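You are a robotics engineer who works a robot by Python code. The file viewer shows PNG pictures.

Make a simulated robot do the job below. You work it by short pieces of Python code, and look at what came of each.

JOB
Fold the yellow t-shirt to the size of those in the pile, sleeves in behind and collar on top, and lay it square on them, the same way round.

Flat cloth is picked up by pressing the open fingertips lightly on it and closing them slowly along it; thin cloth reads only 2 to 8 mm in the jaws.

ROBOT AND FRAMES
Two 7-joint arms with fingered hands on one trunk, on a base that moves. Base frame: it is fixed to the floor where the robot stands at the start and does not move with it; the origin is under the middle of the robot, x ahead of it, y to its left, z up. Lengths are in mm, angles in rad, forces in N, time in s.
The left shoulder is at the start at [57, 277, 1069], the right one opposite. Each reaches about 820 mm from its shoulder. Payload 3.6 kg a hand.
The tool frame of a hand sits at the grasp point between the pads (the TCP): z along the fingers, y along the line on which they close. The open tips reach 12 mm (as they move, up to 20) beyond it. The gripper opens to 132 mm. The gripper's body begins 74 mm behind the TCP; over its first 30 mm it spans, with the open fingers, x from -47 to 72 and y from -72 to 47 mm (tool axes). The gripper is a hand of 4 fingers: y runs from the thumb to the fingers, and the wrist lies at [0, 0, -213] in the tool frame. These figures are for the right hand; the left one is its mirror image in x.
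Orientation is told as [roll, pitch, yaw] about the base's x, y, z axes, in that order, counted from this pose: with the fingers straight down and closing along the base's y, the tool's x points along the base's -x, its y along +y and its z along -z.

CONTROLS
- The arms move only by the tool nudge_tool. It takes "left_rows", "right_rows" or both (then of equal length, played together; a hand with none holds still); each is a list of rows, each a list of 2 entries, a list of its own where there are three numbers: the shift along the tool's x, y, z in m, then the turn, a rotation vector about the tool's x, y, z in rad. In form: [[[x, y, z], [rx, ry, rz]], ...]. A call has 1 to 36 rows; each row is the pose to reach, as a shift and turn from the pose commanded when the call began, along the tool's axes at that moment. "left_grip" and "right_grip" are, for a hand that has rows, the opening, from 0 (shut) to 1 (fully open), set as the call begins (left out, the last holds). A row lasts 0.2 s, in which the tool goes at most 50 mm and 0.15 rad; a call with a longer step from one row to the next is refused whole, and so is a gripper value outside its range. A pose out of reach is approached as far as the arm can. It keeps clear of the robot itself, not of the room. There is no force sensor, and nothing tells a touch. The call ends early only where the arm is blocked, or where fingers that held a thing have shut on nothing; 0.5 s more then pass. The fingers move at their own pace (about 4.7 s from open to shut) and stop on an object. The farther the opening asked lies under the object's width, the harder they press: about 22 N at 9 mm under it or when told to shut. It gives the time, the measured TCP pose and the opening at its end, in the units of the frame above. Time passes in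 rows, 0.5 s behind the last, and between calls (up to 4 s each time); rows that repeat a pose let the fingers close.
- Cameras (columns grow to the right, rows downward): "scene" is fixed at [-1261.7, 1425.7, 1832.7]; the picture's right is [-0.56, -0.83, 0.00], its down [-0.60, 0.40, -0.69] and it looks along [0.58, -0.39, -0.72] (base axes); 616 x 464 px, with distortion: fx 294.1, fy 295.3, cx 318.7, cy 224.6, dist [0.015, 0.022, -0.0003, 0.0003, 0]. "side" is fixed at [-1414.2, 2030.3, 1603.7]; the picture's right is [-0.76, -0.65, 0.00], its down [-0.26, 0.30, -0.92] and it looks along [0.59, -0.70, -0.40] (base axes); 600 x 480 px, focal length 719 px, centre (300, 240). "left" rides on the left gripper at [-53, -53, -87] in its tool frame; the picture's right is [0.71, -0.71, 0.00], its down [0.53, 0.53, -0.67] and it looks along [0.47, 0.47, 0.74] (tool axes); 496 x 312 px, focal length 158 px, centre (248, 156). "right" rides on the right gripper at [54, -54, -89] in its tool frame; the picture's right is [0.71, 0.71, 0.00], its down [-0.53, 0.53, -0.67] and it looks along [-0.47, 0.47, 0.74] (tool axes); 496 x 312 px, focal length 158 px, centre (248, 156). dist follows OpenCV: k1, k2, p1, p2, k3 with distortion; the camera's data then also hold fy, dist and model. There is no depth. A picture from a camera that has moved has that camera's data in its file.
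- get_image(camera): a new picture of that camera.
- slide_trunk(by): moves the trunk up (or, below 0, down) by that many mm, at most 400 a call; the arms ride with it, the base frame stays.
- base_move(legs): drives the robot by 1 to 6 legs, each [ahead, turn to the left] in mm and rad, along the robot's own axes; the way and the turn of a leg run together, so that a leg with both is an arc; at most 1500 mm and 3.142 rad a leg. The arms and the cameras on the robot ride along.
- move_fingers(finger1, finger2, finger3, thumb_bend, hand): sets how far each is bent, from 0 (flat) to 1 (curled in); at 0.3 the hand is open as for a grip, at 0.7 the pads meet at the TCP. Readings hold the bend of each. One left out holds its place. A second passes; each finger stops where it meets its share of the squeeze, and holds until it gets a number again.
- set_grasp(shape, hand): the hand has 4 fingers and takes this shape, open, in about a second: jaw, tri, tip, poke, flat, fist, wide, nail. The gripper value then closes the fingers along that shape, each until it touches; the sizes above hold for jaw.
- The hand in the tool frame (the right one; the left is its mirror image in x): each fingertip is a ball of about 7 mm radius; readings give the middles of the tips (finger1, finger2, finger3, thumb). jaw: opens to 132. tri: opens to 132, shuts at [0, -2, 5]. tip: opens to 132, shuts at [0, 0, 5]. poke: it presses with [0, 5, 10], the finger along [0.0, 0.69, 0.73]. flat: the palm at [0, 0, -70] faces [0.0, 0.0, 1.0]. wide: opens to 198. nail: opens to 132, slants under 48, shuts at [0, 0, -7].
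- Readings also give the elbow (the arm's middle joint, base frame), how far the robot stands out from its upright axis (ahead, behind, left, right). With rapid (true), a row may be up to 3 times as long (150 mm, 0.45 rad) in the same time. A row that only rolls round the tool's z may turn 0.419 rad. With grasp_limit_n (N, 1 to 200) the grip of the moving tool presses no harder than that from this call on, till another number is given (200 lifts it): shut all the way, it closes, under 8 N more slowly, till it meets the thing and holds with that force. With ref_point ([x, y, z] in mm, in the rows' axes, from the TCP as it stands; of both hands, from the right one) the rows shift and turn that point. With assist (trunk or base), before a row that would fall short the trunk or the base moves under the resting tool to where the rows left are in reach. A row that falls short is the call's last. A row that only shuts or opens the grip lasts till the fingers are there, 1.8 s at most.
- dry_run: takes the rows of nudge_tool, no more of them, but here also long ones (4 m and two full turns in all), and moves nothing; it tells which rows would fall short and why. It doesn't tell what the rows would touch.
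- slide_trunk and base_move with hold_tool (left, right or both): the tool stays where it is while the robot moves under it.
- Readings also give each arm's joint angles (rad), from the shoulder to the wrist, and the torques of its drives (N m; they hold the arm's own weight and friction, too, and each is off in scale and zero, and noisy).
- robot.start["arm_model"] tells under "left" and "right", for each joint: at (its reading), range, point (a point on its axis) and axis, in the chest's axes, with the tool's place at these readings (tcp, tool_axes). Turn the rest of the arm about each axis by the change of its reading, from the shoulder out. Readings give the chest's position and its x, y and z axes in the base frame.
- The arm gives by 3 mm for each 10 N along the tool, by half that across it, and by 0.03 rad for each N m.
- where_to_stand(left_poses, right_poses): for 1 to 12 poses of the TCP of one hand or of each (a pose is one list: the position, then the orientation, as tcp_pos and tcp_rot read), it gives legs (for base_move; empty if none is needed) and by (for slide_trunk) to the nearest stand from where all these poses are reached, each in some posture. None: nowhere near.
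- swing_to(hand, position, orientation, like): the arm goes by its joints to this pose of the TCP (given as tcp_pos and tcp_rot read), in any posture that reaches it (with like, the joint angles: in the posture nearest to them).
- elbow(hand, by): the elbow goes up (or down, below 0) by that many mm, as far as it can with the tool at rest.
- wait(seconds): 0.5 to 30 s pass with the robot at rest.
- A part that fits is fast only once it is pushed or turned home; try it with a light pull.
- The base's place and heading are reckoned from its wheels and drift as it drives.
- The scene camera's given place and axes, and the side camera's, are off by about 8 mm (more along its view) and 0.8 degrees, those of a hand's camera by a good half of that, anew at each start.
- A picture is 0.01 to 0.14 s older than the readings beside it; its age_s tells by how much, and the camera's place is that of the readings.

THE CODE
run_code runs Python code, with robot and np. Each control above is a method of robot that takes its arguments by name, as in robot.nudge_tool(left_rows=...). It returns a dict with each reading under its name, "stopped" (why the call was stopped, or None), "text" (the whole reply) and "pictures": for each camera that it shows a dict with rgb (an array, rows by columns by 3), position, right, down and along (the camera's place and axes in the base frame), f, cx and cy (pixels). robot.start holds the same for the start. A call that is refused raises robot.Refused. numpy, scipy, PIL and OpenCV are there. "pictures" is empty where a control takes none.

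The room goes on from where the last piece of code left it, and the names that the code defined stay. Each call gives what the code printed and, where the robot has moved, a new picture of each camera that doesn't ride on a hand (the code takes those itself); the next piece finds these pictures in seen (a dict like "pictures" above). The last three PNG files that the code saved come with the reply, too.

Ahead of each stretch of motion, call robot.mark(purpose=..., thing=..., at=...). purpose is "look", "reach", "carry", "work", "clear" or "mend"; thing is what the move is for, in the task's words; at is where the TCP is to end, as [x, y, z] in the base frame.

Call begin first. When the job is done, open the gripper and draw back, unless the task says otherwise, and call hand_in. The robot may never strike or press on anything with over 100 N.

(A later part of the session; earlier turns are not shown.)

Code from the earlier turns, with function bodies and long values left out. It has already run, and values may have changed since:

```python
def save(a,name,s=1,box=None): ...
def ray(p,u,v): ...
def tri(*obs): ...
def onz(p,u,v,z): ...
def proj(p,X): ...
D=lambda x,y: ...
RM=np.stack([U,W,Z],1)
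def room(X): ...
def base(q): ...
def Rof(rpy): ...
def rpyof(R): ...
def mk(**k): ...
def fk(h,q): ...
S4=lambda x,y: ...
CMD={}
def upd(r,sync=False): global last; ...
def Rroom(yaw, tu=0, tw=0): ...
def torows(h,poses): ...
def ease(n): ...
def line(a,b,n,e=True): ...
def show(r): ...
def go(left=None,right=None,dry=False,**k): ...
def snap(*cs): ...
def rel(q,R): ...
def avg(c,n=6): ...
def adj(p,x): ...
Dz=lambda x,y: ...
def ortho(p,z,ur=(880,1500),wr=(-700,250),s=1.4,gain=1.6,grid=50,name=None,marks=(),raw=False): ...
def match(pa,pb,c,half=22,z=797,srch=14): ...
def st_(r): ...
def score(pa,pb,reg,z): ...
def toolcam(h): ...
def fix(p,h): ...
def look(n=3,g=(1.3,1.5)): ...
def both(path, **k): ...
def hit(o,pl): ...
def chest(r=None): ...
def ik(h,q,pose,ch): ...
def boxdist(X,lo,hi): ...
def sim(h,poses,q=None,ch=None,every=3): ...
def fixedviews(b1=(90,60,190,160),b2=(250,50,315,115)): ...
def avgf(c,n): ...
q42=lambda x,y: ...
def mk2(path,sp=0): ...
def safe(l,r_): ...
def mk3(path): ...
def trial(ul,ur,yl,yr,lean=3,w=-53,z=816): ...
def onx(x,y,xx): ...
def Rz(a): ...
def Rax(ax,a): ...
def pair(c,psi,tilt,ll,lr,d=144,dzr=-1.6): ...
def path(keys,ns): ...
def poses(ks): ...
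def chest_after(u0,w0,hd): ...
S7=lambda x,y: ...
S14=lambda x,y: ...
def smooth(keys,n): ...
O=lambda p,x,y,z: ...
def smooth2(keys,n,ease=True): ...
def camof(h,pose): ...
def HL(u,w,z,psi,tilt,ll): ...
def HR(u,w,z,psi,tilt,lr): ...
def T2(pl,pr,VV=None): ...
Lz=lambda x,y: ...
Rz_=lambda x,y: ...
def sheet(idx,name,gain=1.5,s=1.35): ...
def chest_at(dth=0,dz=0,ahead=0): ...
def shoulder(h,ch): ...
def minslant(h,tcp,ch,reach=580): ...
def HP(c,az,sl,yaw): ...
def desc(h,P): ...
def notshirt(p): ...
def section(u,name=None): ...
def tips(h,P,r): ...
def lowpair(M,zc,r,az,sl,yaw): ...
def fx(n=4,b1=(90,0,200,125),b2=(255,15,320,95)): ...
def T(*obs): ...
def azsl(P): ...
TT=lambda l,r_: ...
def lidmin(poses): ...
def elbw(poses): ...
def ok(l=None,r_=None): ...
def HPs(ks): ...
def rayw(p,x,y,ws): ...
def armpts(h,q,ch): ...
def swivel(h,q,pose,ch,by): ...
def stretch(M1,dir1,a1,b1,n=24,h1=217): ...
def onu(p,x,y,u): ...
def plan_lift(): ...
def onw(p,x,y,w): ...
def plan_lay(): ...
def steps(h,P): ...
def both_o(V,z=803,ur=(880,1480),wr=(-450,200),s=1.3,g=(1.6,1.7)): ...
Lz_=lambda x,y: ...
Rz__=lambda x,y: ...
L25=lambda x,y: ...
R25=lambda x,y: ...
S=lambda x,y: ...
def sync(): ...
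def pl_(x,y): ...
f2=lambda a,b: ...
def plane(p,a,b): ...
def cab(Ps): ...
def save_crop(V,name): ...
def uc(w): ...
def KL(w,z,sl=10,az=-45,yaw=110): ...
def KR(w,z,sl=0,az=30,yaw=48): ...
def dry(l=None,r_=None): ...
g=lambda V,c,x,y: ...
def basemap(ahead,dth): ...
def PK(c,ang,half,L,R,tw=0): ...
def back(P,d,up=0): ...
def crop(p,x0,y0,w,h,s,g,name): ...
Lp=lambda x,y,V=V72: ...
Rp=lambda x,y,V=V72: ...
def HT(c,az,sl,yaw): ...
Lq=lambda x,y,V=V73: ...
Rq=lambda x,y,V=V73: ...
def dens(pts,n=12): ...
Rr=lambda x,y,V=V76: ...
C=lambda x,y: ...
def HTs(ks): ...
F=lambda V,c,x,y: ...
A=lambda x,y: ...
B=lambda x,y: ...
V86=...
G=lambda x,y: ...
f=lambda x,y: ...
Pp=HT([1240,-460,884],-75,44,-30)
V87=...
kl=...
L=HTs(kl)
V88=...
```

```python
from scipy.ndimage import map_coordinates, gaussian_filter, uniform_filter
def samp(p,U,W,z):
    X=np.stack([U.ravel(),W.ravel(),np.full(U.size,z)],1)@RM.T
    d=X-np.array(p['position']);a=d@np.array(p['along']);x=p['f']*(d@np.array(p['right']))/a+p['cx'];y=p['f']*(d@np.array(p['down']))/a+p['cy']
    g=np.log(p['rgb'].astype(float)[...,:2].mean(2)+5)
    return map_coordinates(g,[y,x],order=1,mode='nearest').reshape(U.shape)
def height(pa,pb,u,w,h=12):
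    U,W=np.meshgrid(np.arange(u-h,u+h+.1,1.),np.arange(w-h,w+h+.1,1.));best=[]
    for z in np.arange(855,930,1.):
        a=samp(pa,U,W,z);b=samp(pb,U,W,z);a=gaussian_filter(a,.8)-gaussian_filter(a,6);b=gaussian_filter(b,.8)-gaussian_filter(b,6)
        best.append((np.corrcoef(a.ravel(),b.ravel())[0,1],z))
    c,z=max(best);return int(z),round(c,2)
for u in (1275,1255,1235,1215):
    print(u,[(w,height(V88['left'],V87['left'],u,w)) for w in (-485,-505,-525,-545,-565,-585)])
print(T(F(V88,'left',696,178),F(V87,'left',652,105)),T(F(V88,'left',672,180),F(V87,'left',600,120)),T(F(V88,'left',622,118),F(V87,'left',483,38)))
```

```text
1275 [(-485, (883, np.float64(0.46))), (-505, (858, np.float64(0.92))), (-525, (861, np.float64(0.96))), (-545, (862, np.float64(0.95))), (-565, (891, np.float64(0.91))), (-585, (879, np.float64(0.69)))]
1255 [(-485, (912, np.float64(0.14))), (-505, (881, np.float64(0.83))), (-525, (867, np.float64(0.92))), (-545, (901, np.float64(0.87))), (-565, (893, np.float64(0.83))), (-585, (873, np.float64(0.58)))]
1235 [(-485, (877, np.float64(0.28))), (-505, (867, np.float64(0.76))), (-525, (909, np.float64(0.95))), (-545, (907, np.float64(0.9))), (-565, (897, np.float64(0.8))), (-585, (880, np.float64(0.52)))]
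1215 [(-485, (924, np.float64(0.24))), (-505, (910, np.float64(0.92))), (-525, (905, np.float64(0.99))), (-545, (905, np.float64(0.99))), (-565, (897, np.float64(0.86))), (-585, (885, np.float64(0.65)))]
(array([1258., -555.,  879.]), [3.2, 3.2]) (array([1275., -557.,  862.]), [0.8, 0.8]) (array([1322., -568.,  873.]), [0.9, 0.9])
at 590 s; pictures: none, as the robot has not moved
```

```python
k1=smooth([[1135,-570,990,-14,32,20],[1205,-548,975,-9,33,32],[1262,-535,945,-5,33,40],[1274,-534,907,-4,33,41]],14)
k2=smooth([[1274,-534,907,-4,33,41],[1279,-545,906,-10,33,35],[1283,-557,906,-15,33,30]],7)
R1,R2=HTs(k1),HTs(k2)
print(steps('right',R1),tips('right',R1[-1],56),tips('right',R2[-1],56))
robot.mark(purpose='work',thing='collar end of the yellow t-shirt, eased in line with the pile',at=[float(x) for x in R2[-1][0]])
if ok(None,R1+R2):
    go(None,R1,right_grip=0.75)
    V89=look(6,(1.8,1.7))
```

```text
(np.float64(22.9), np.float64(0.055)) [[1238. -571.  885.]
 [1244. -492.  885.]
 [1310. -497.  929.]
 [1304. -576.  929.]] [[1241. -587.  884.]
 [1261. -510.  884.]
 [1325. -527.  928.]
 [1305. -604.  928.]]
reach True lid 999 relbow -610
t 593.0 stopped None
left [1233.5 -406.6  989.4] cmd [1233.3 -406.8  988.5] rot [-38.1 -27.5  -2.5] w 44.5 elbow [1156.5   16.2 1175.1] q [ 1.73  0.49 -1.48  1.34 -1.94  0.8   0.14]
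right [1271.4 -534.   911.6] cmd [1271.3 -533.8  911.2] rot [-25.  -22.6  46.1] w 97.9 elbow [ 867.5 -528.2 1135.1] q [ 1.58  0.57 -1.53  0.88  1.63 -0.84 -2.11]
at 593 s; pictures: scene, side, l.png, r.png
```

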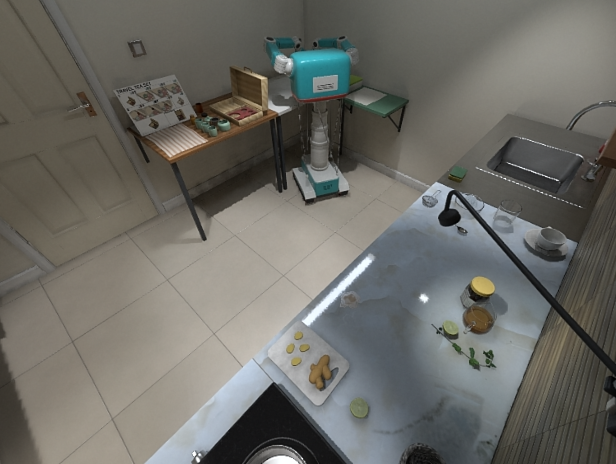

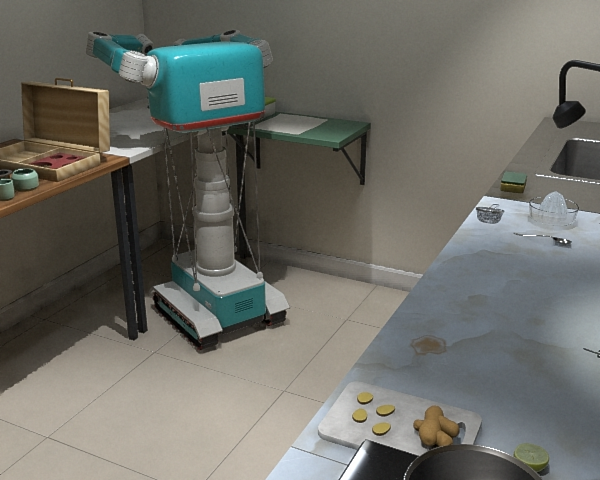

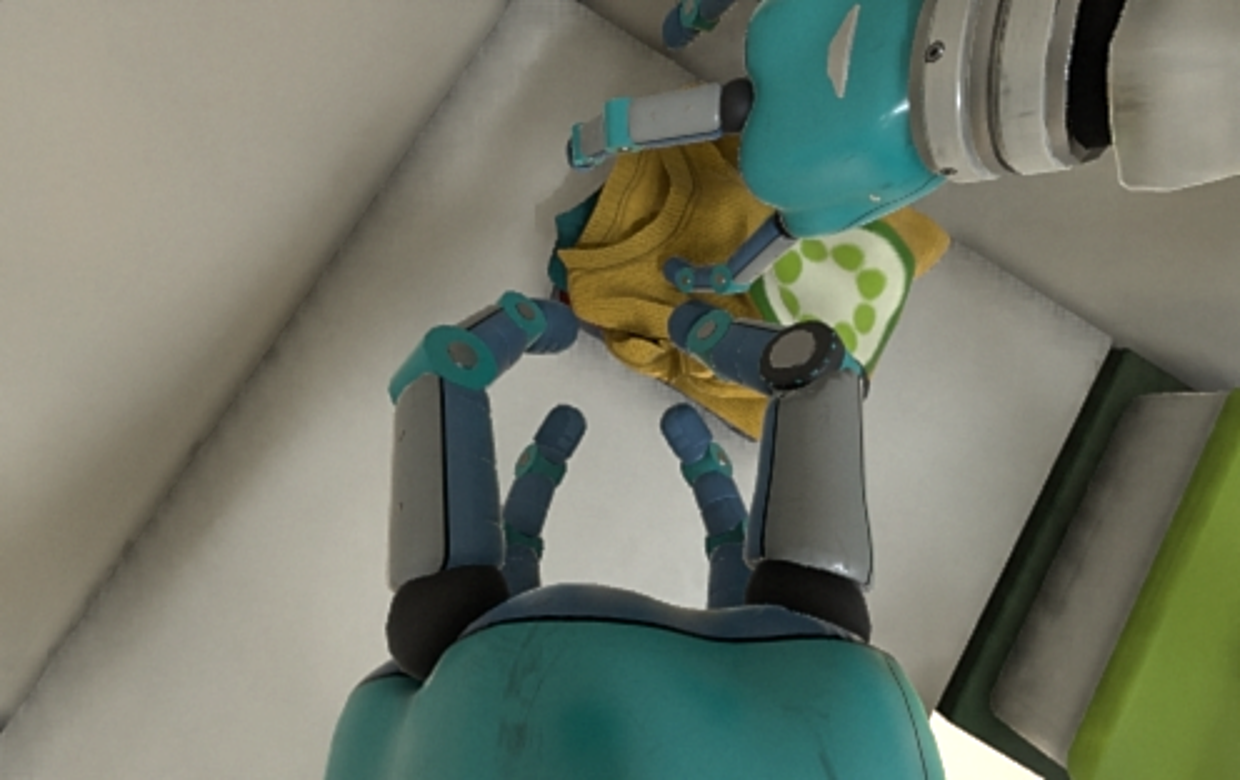

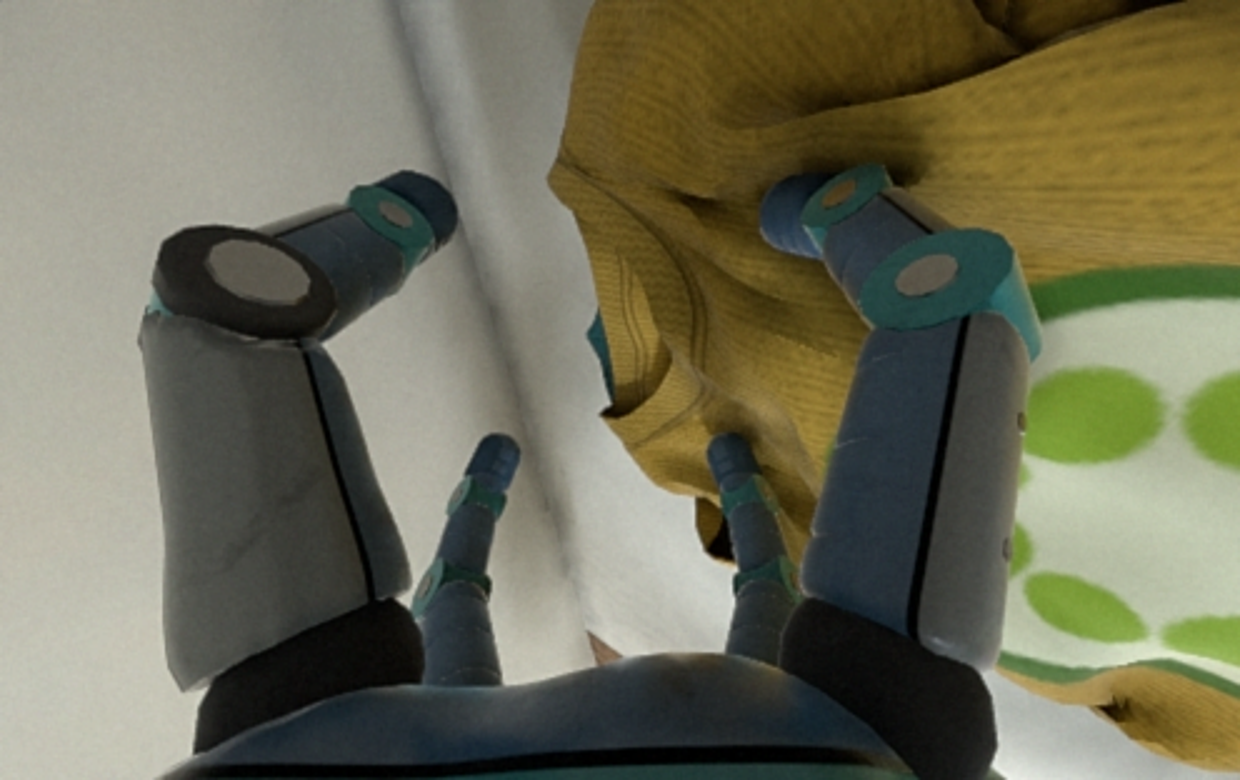

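```python
k2=smooth([[1274,-534,907,-4,33,41],[1279,-545,902,-10,33,35],[1283,-557,902,-15,33,30]],8)
R2=HTs(k2)
if ok(None,R2):
    go(None,R2)
    V90=look(6,(1.8,1.7))
    both_o(V90,z=875,ur=(1050,1400),wr=(-700,-380),s=2.2,g=(1.9,1.9))
```

```text
reach True lid 999 relbow -527
t 594.9 stopped None
left [1233.5 -406.5  989.4] cmd [1233.3 -406.8  988.5] rot [-38.1 -27.5  -2.5] w 44.5 elbow [1156.5   16.2 1175.1] q [ 1.73  0.49 -1.48  1.34 -1.94  0.8   0.14]
right [1280.3 -556.6  907.1] cmd [1280.4 -556.3  906.2] rot [-24.7 -22.5  35.2] w 98.7 elbow [ 881.9 -509.1 1129.1] q [ 1.59  0.49 -1.56  0.73  1.59 -0.86 -1.96]
at 595 s; pictures: scene, side, l.png, r.png, o.png
```

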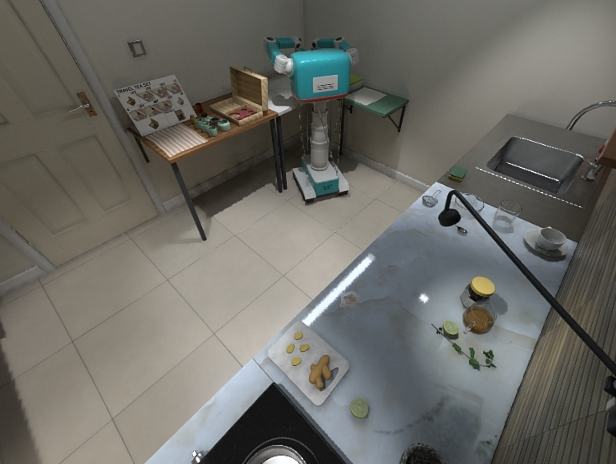

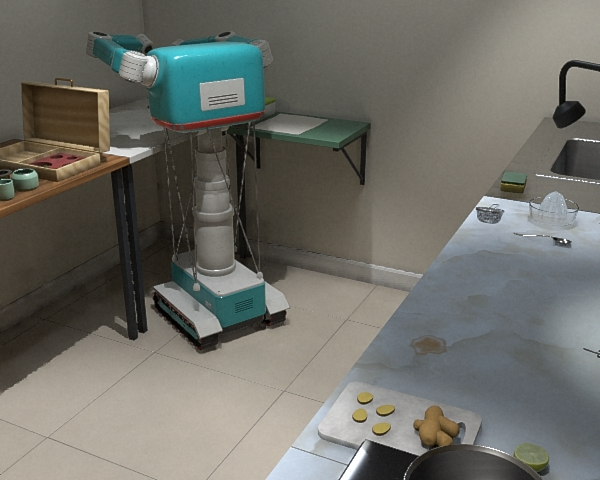

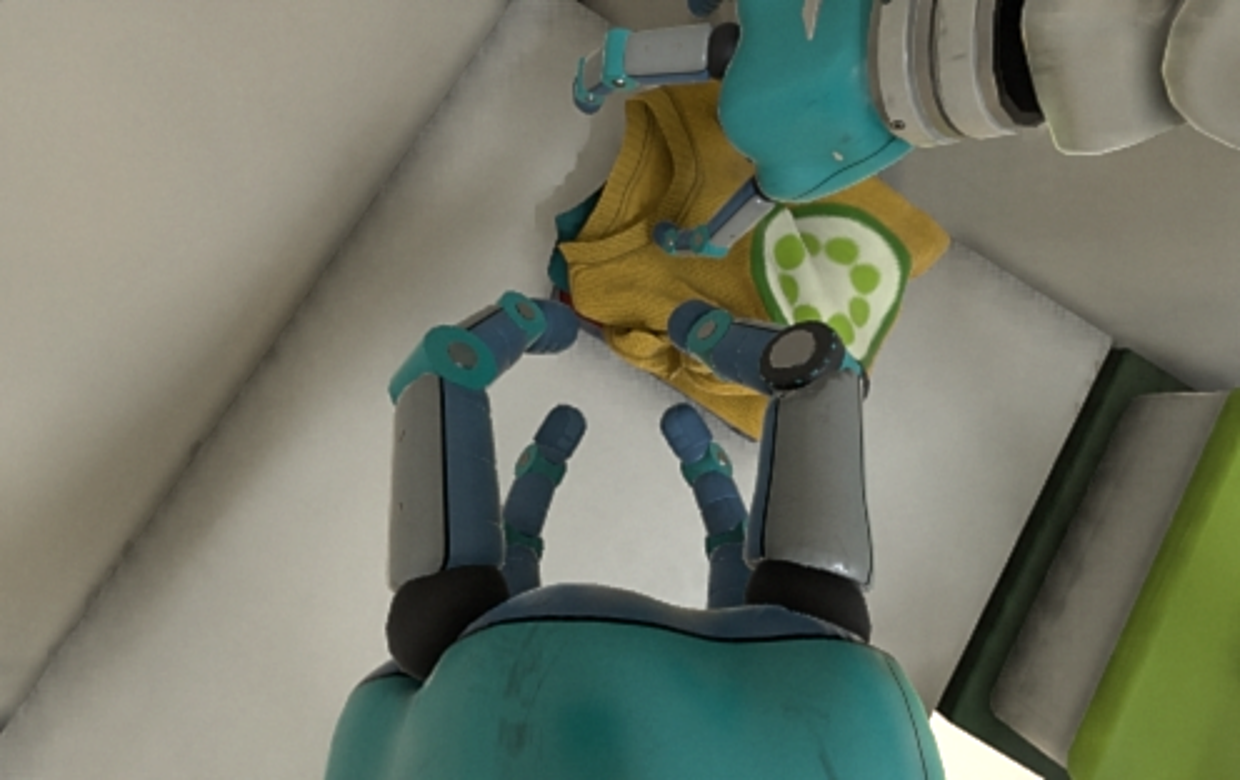

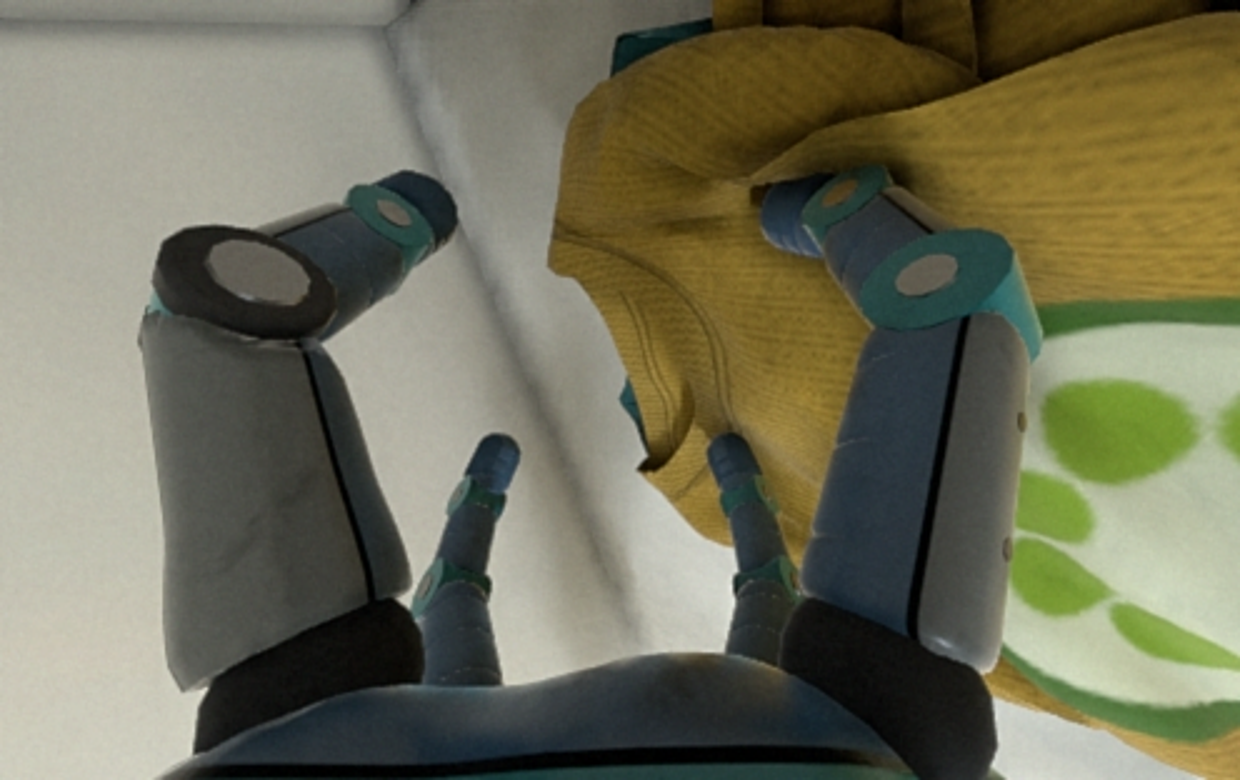

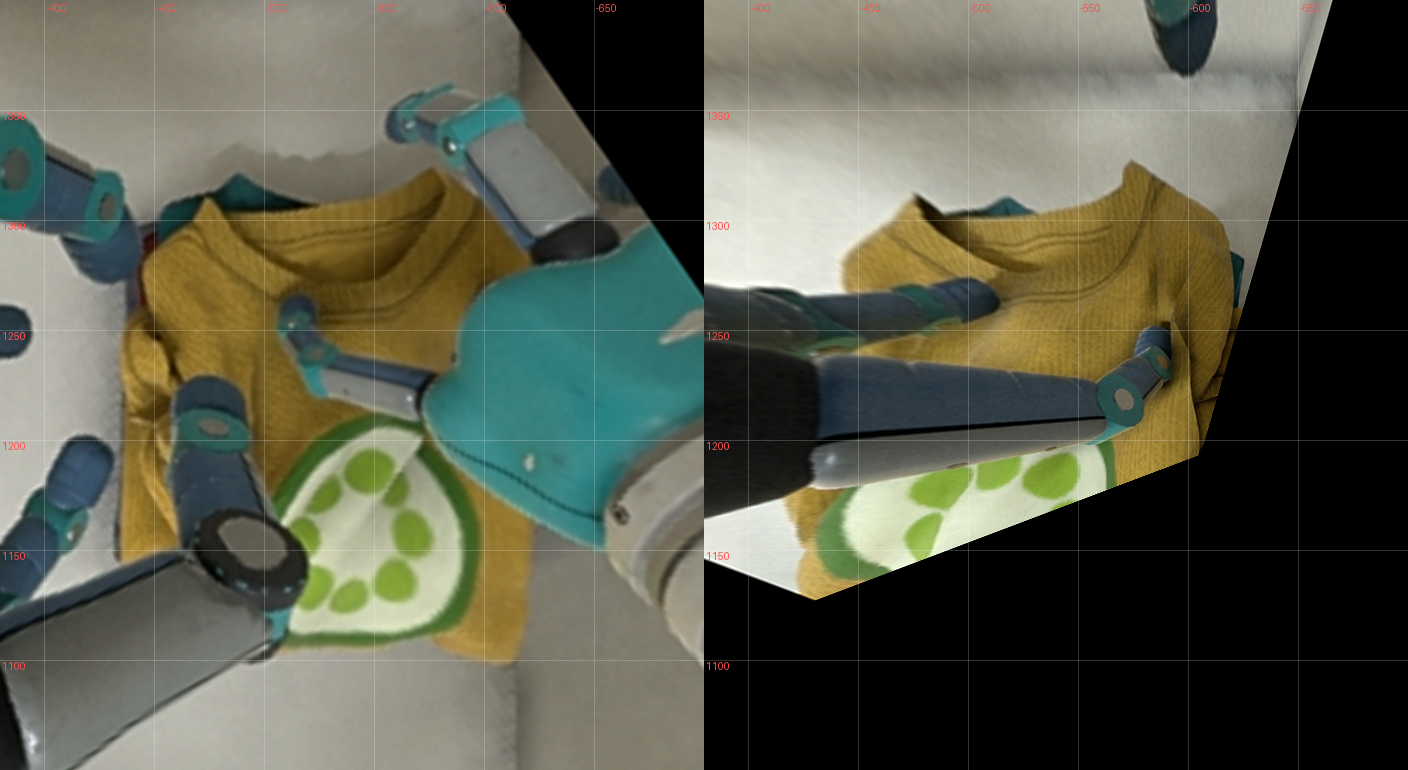

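```python
ka=smooth([[1283,-557,902,-15,33,30],[1276,-558,935,-16,33,28],[1250,-590,962,-28,31,-8],[1230,-632,945,-42,28,-45]],18)
kb=smooth([[1230,-632,945,-42,28,-45],[1230,-646,905,-42,28,-45],[1230,-648,878,-42,28,-45]],6)
kc=smooth([[1230,-648,878,-42,28,-45],[1230,-635,877,-42,28,-45],[1230,-620,877,-42,28,-45]],6)
Ra,Rb,Rc=HTs(ka),HTs(kb),HTs(kc)
print(steps('right',Ra),ok(None,Ra+Rb+Rc))
for P in (Ra[-1],Rb[-1],Rc[-1]):desc('right',P)
print(min(room(P[0]+P[1]@np.array([54,-54,-88.]))[1] for P in Ra+Rb+Rc))
```

```text
reach True lid 999 relbow -531
(np.float64(13.0), np.float64(0.172)) True
right z [ 0.35 -0.31 -0.88] cam [1126. -607. 1000.] wrist [1154. -564. 1138.] tips30 [[1211.0, -613.0, 931.0], [1251.0, -611.0, 946.0], [1249.0, -651.0, 959.0], [1209.0, -653.0, 944.0]]
right z [ 0.35 -0.31 -0.88] cam [1126. -623.  934.] wrist [1154. -580. 1070.] tips30 [[1211.0, -629.0, 864.0], [1251.0, -627.0, 879.0], [1249.0, -667.0, 892.0], [1209.0, -669.0, 877.0]]
right z [ 0.35 -0.31 -0.88] cam [1126. -595.  932.] wrist [1154. -552. 1070.] tips30 [[1211.0, -601.0, 863.0], [1251.0, -599.0, 878.0], [1249.0, -639.0, 891.0], [1209.0, -641.0, 876.0]]
-623.4
at 595 s; pictures: scene, side
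```

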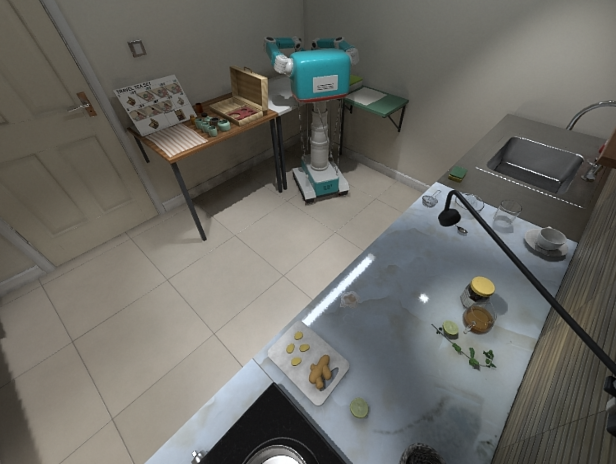

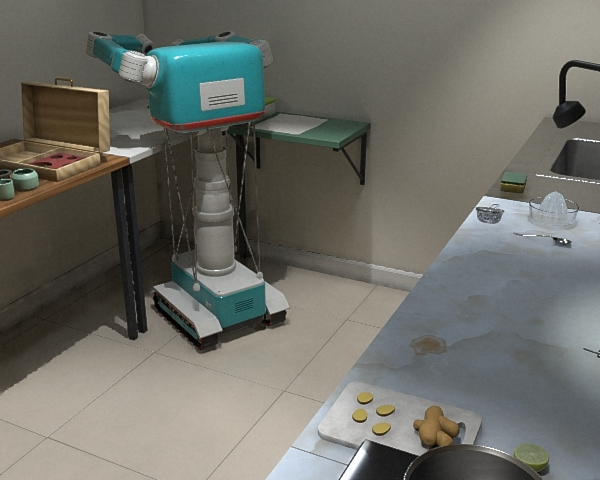

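```python
R0_=line(CMD['right'],HT([1279,-557,930],-15,33,30),3)
ka=smooth([[1279,-557,930,-15,33,30],[1258,-585,958,-26,31,-2],[1230,-632,945,-42,28,-45]],19)
Ra=HTs(ka)
robot.mark(purpose='reach',thing='right corner of the hem of the yellow t-shirt',at=[float(x) for x in Rb[-1][0]])
if ok(None,R0_+Ra):
    go(None,R0_)
    print(steps('right',Ra))
    go(None,Ra,right_grip=0.03)
    V91=look(6,(1.8,1.7))
    both_o(V91,z=880,ur=(1050,1400),wr=(-700,-380),s=2.2,g=(1.9,1.9))
```

```text
reach True lid 999 relbow -526
t 596.1 stopped None
left [1233.5 -406.6  989.3] cmd [1233.3 -406.8  988.5] rot [-38.1 -27.5  -2.5] w 44.5 elbow [1156.5   16.2 1175.1] q [ 1.73  0.49 -1.48  1.34 -1.94  0.8   0.14]
right [1276.6 -556.3  935.2] cmd [1276.4 -556.3  934.2] rot [-24.7 -22.5  35.2] w 98.7 elbow [ 876. -516. 1150.] q [ 1.65  0.53 -1.59  0.79  1.63 -0.89 -1.94]
(np.float64(8.0), np.float64(0.107))
t 600.3 stopped None
left [1233.2 -406.9  989.5] cmd [1233.3 -406.8  988.5] rot [-38.1 -27.5  -2.5] w 44.5 elbow [1156.5   16.  1174.1] q [ 1.73  0.49 -1.48  1.34 -1.94  0.8   0.14]
right [1227.7 -630.8  950.3] cmd [1228.3 -630.4  949.4] rot [  1.8 -28.  -45.4] w 5.1 elbow [ 866.  -527.7 1167. ] q [ 1.7   0.6  -1.67  0.76  1.6  -1.08 -0.71]
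at 600 s; pictures: scene, side, l.png, r.png, o.png
```

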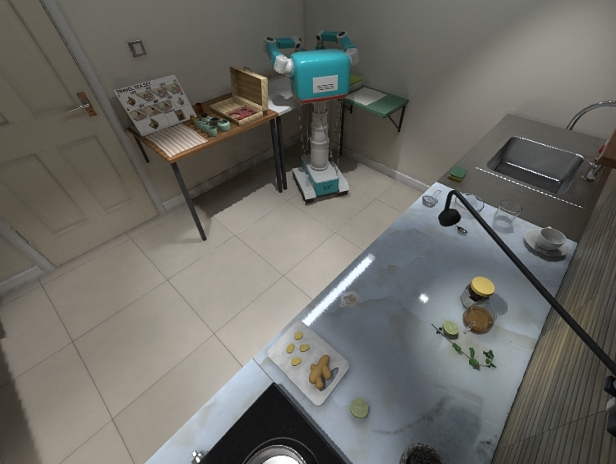

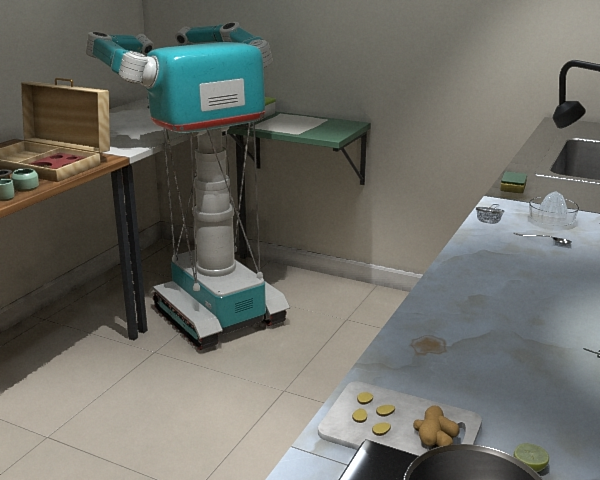

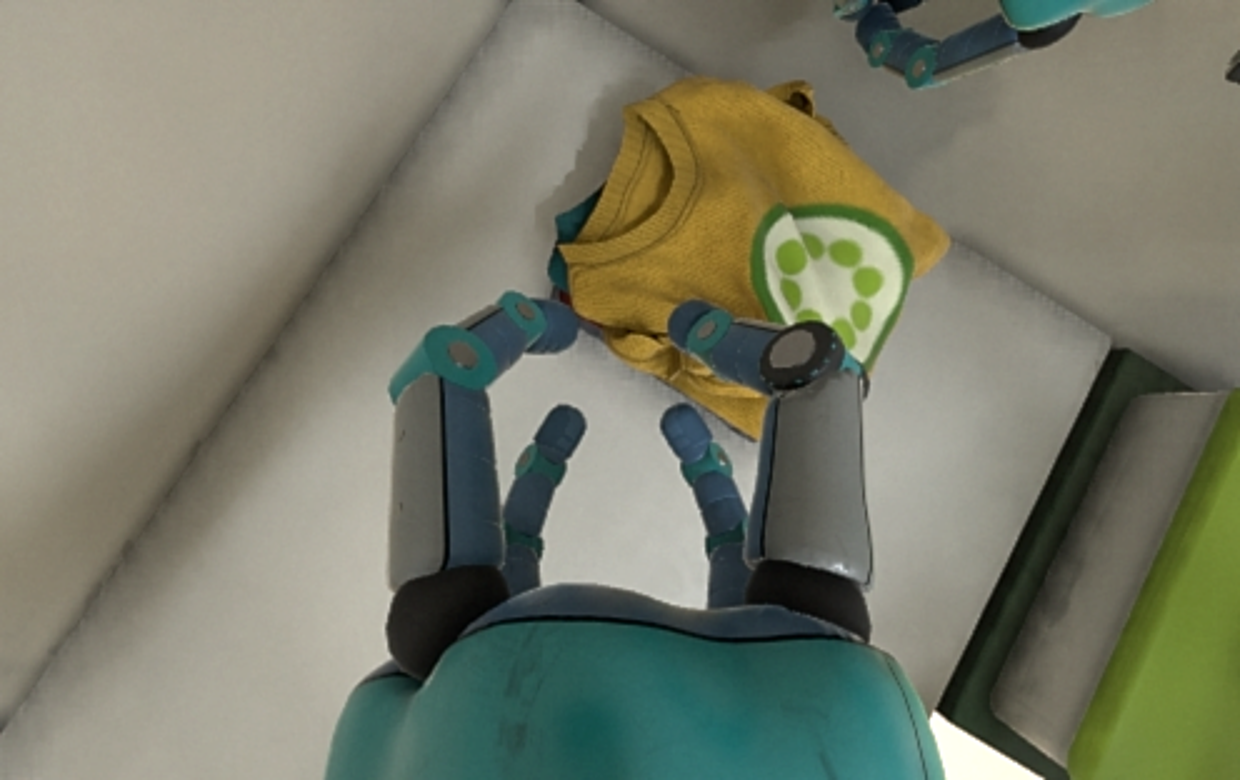

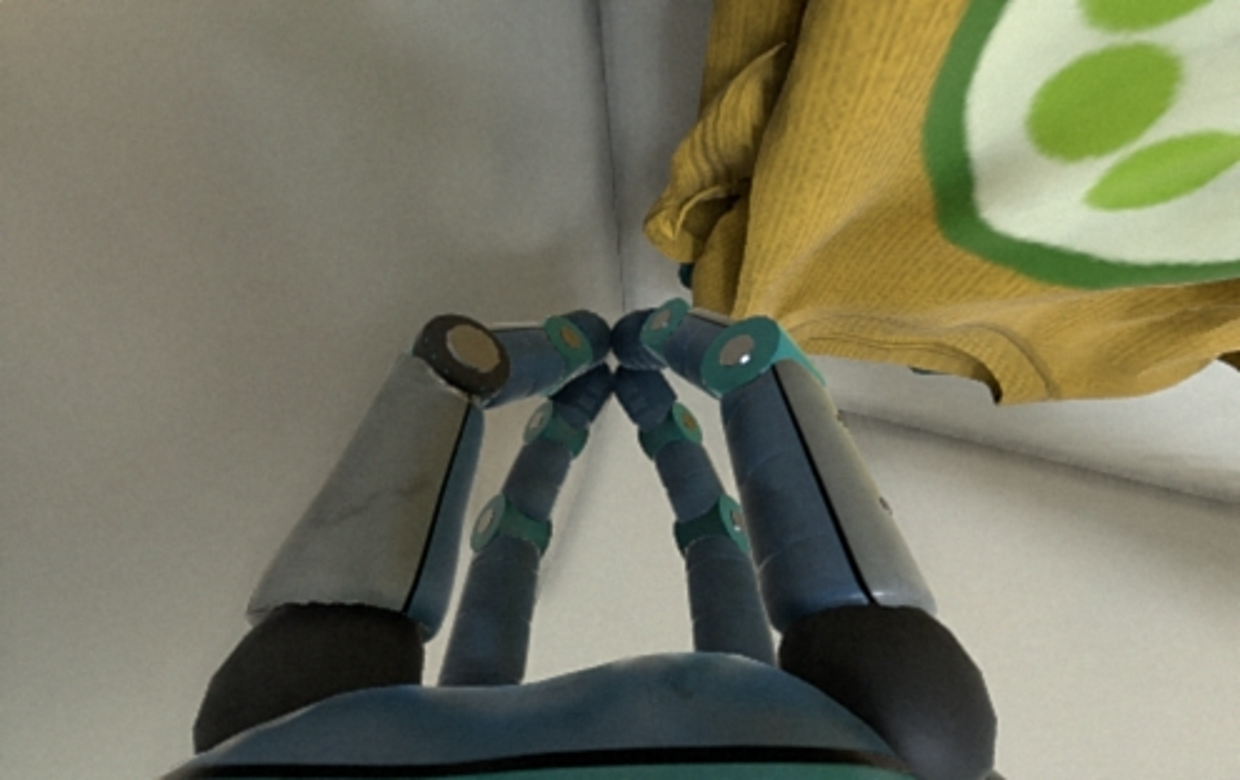

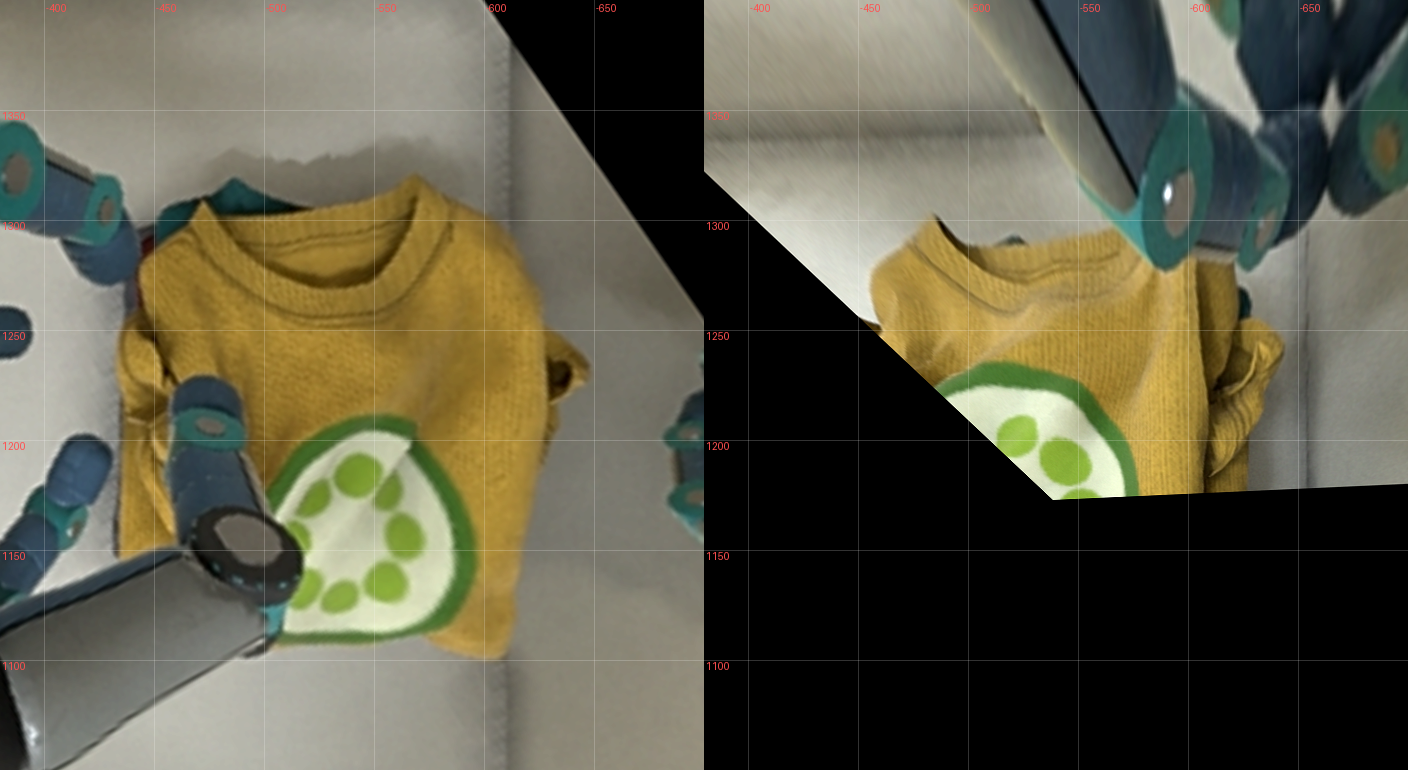

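```python
kb=smooth([[1230,-632,945,-42,28,-45],[1233,-650,910,-42,28,-45],[1234,-652,879,-42,28,-45]],7)
kc=smooth([[1234,-652,879,-42,28,-45],[1233,-637,878,-42,28,-45],[1232,-622,878,-42,28,-45]],6)
Rb,Rc=HTs(kb),HTs(kc)
robot.mark(purpose='work',thing='right corner of the hem of the yellow t-shirt, tucked in',at=[float(x) for x in Rc[-1][0]])
if ok(None,Rb+Rc):
    go(None,Rb+Rc)
    V92=look(6,(1.8,1.7))
```

```text
reach True lid 999 relbow -524
t 603.1 stopped None
left [1233.5 -406.7  989.4] cmd [1233.3 -406.8  988.5] rot [-38.1 -27.5  -2.5] w 44.5 elbow [1156.4   16.1 1175.9] q [ 1.73  0.49 -1.48  1.33 -1.94  0.8   0.14]
right [1230.1 -620.7  883.6] cmd [1230.3 -620.4  882.4] rot [  1.8 -28.  -45.3] w 4.3 elbow [ 872.4 -522.3 1133.8] q [ 1.6   0.54 -1.71  0.75  1.55 -0.97 -0.64]
at 604 s; pictures: scene, side, l.png, r.png
```

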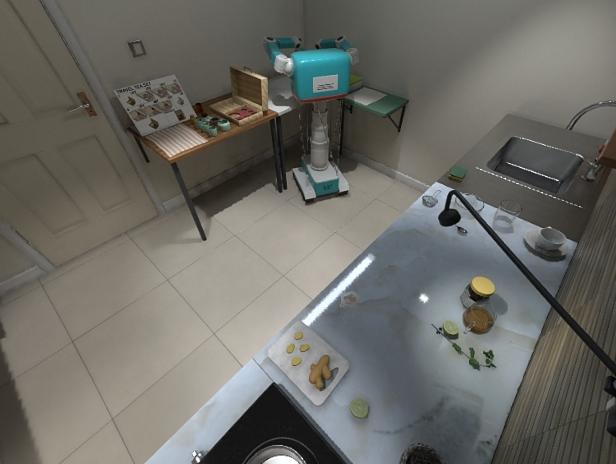

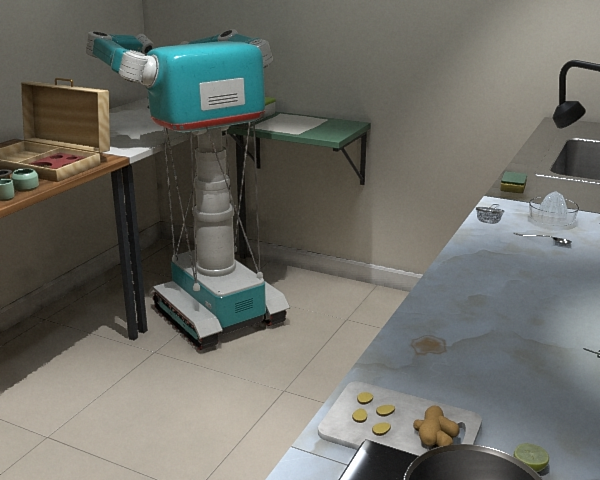

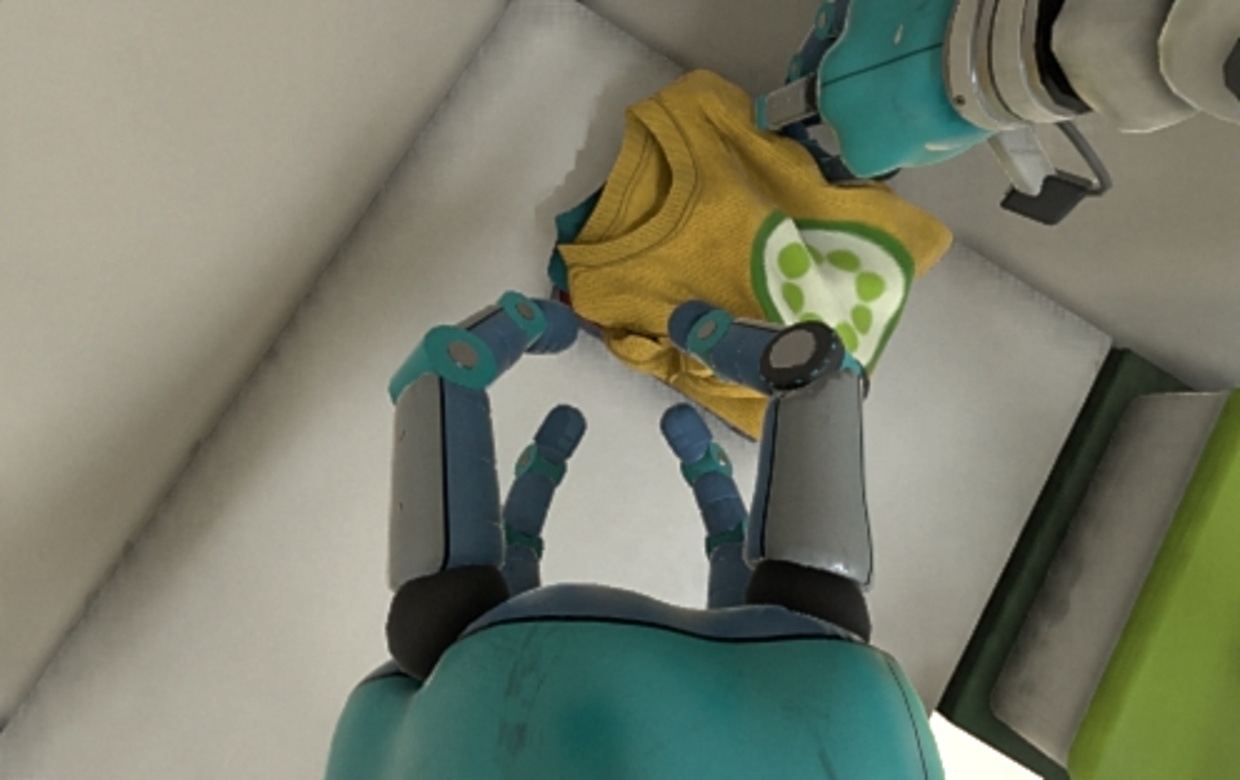

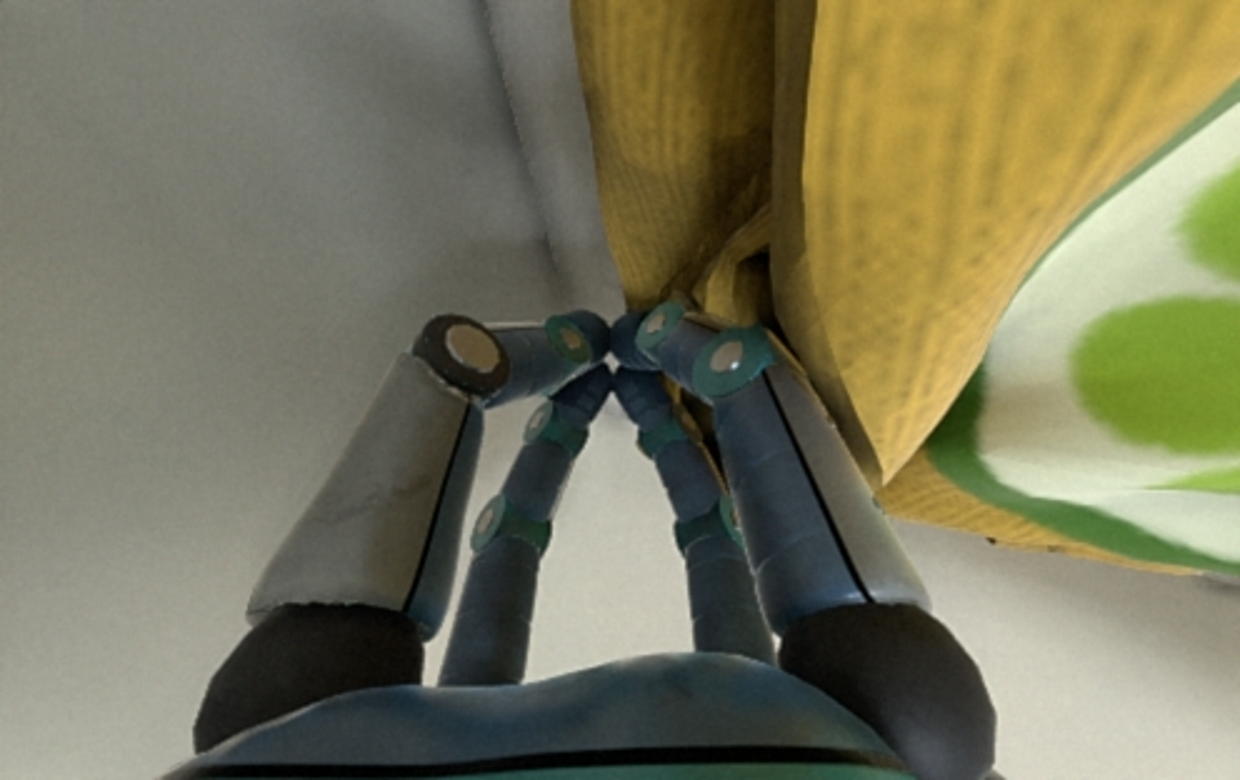

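```python
k1=smooth([[1232,-622,878,-42,28,-45],[1234,-642,890,-42,28,-45],[1226,-638,935,-41,28,-43],[1200,-612,965,-35,29,-30]],9)
k2=smooth([[1200,-612,965,-35,29,-30],[1165,-588,985,-24,31,-5],[1135,-572,995,-14,32,18]],11)
R1,R2=HTs(k1),HTs(k2)
robot.mark(purpose='clear',thing='yellow t-shirt on the pile',at=[float(x) for x in R2[-1][0]])
print(steps('right',R1+R2))
if ok(None,R1+R2):
    go(None,R1)
    go(None,R2,right_grip=0.5)
    V93=look(6,(1.8,1.7))
    both_o(V93,z=880,ur=(1050,1400),wr=(-700,-380),s=2.2,g=(1.9,1.9))
```

```text
(np.float64(24.3), np.float64(0.11))
reach True lid 999 relbow -609
t 605.9 stopped None
left [1233.5 -406.6  989.4] cmd [1233.3 -406.8  988.5] rot [-38.1 -27.5  -2.5] w 44.5 elbow [1156.2   16.1 1177. ] q [ 1.72  0.48 -1.49  1.33 -1.95  0.8   0.14]
right [1198.4 -610.8  971.2] cmd [1198.  -610.6  969.4] rot [ -2.8 -28.9 -29.2] w 5.1 elbow [ 826.1 -563.1 1200.9] q [ 1.74  0.78 -1.69  1.13  1.54 -1.04 -0.77]
t 608.3 stopped None
left [1233.5 -406.7  989.4] cmd [1233.3 -406.8  988.5] rot [-38.1 -27.5  -2.5] w 44.5 elbow [1156.5   15.9 1175. ] q [ 1.73  0.49 -1.48  1.33 -1.94  0.8   0.14]
right [1132.2 -571.2 1000.3] cmd [1132.4 -571.4  999.2] rot [-18.4 -26.5  22.5] w 65.5 elbow [ 743.6 -608.3 1228.9] q [ 1.8   1.1  -1.67  1.62  1.54 -0.93 -1.4 ]
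at 608 s; pictures: scene, side, l.png, r.png, o.png
```

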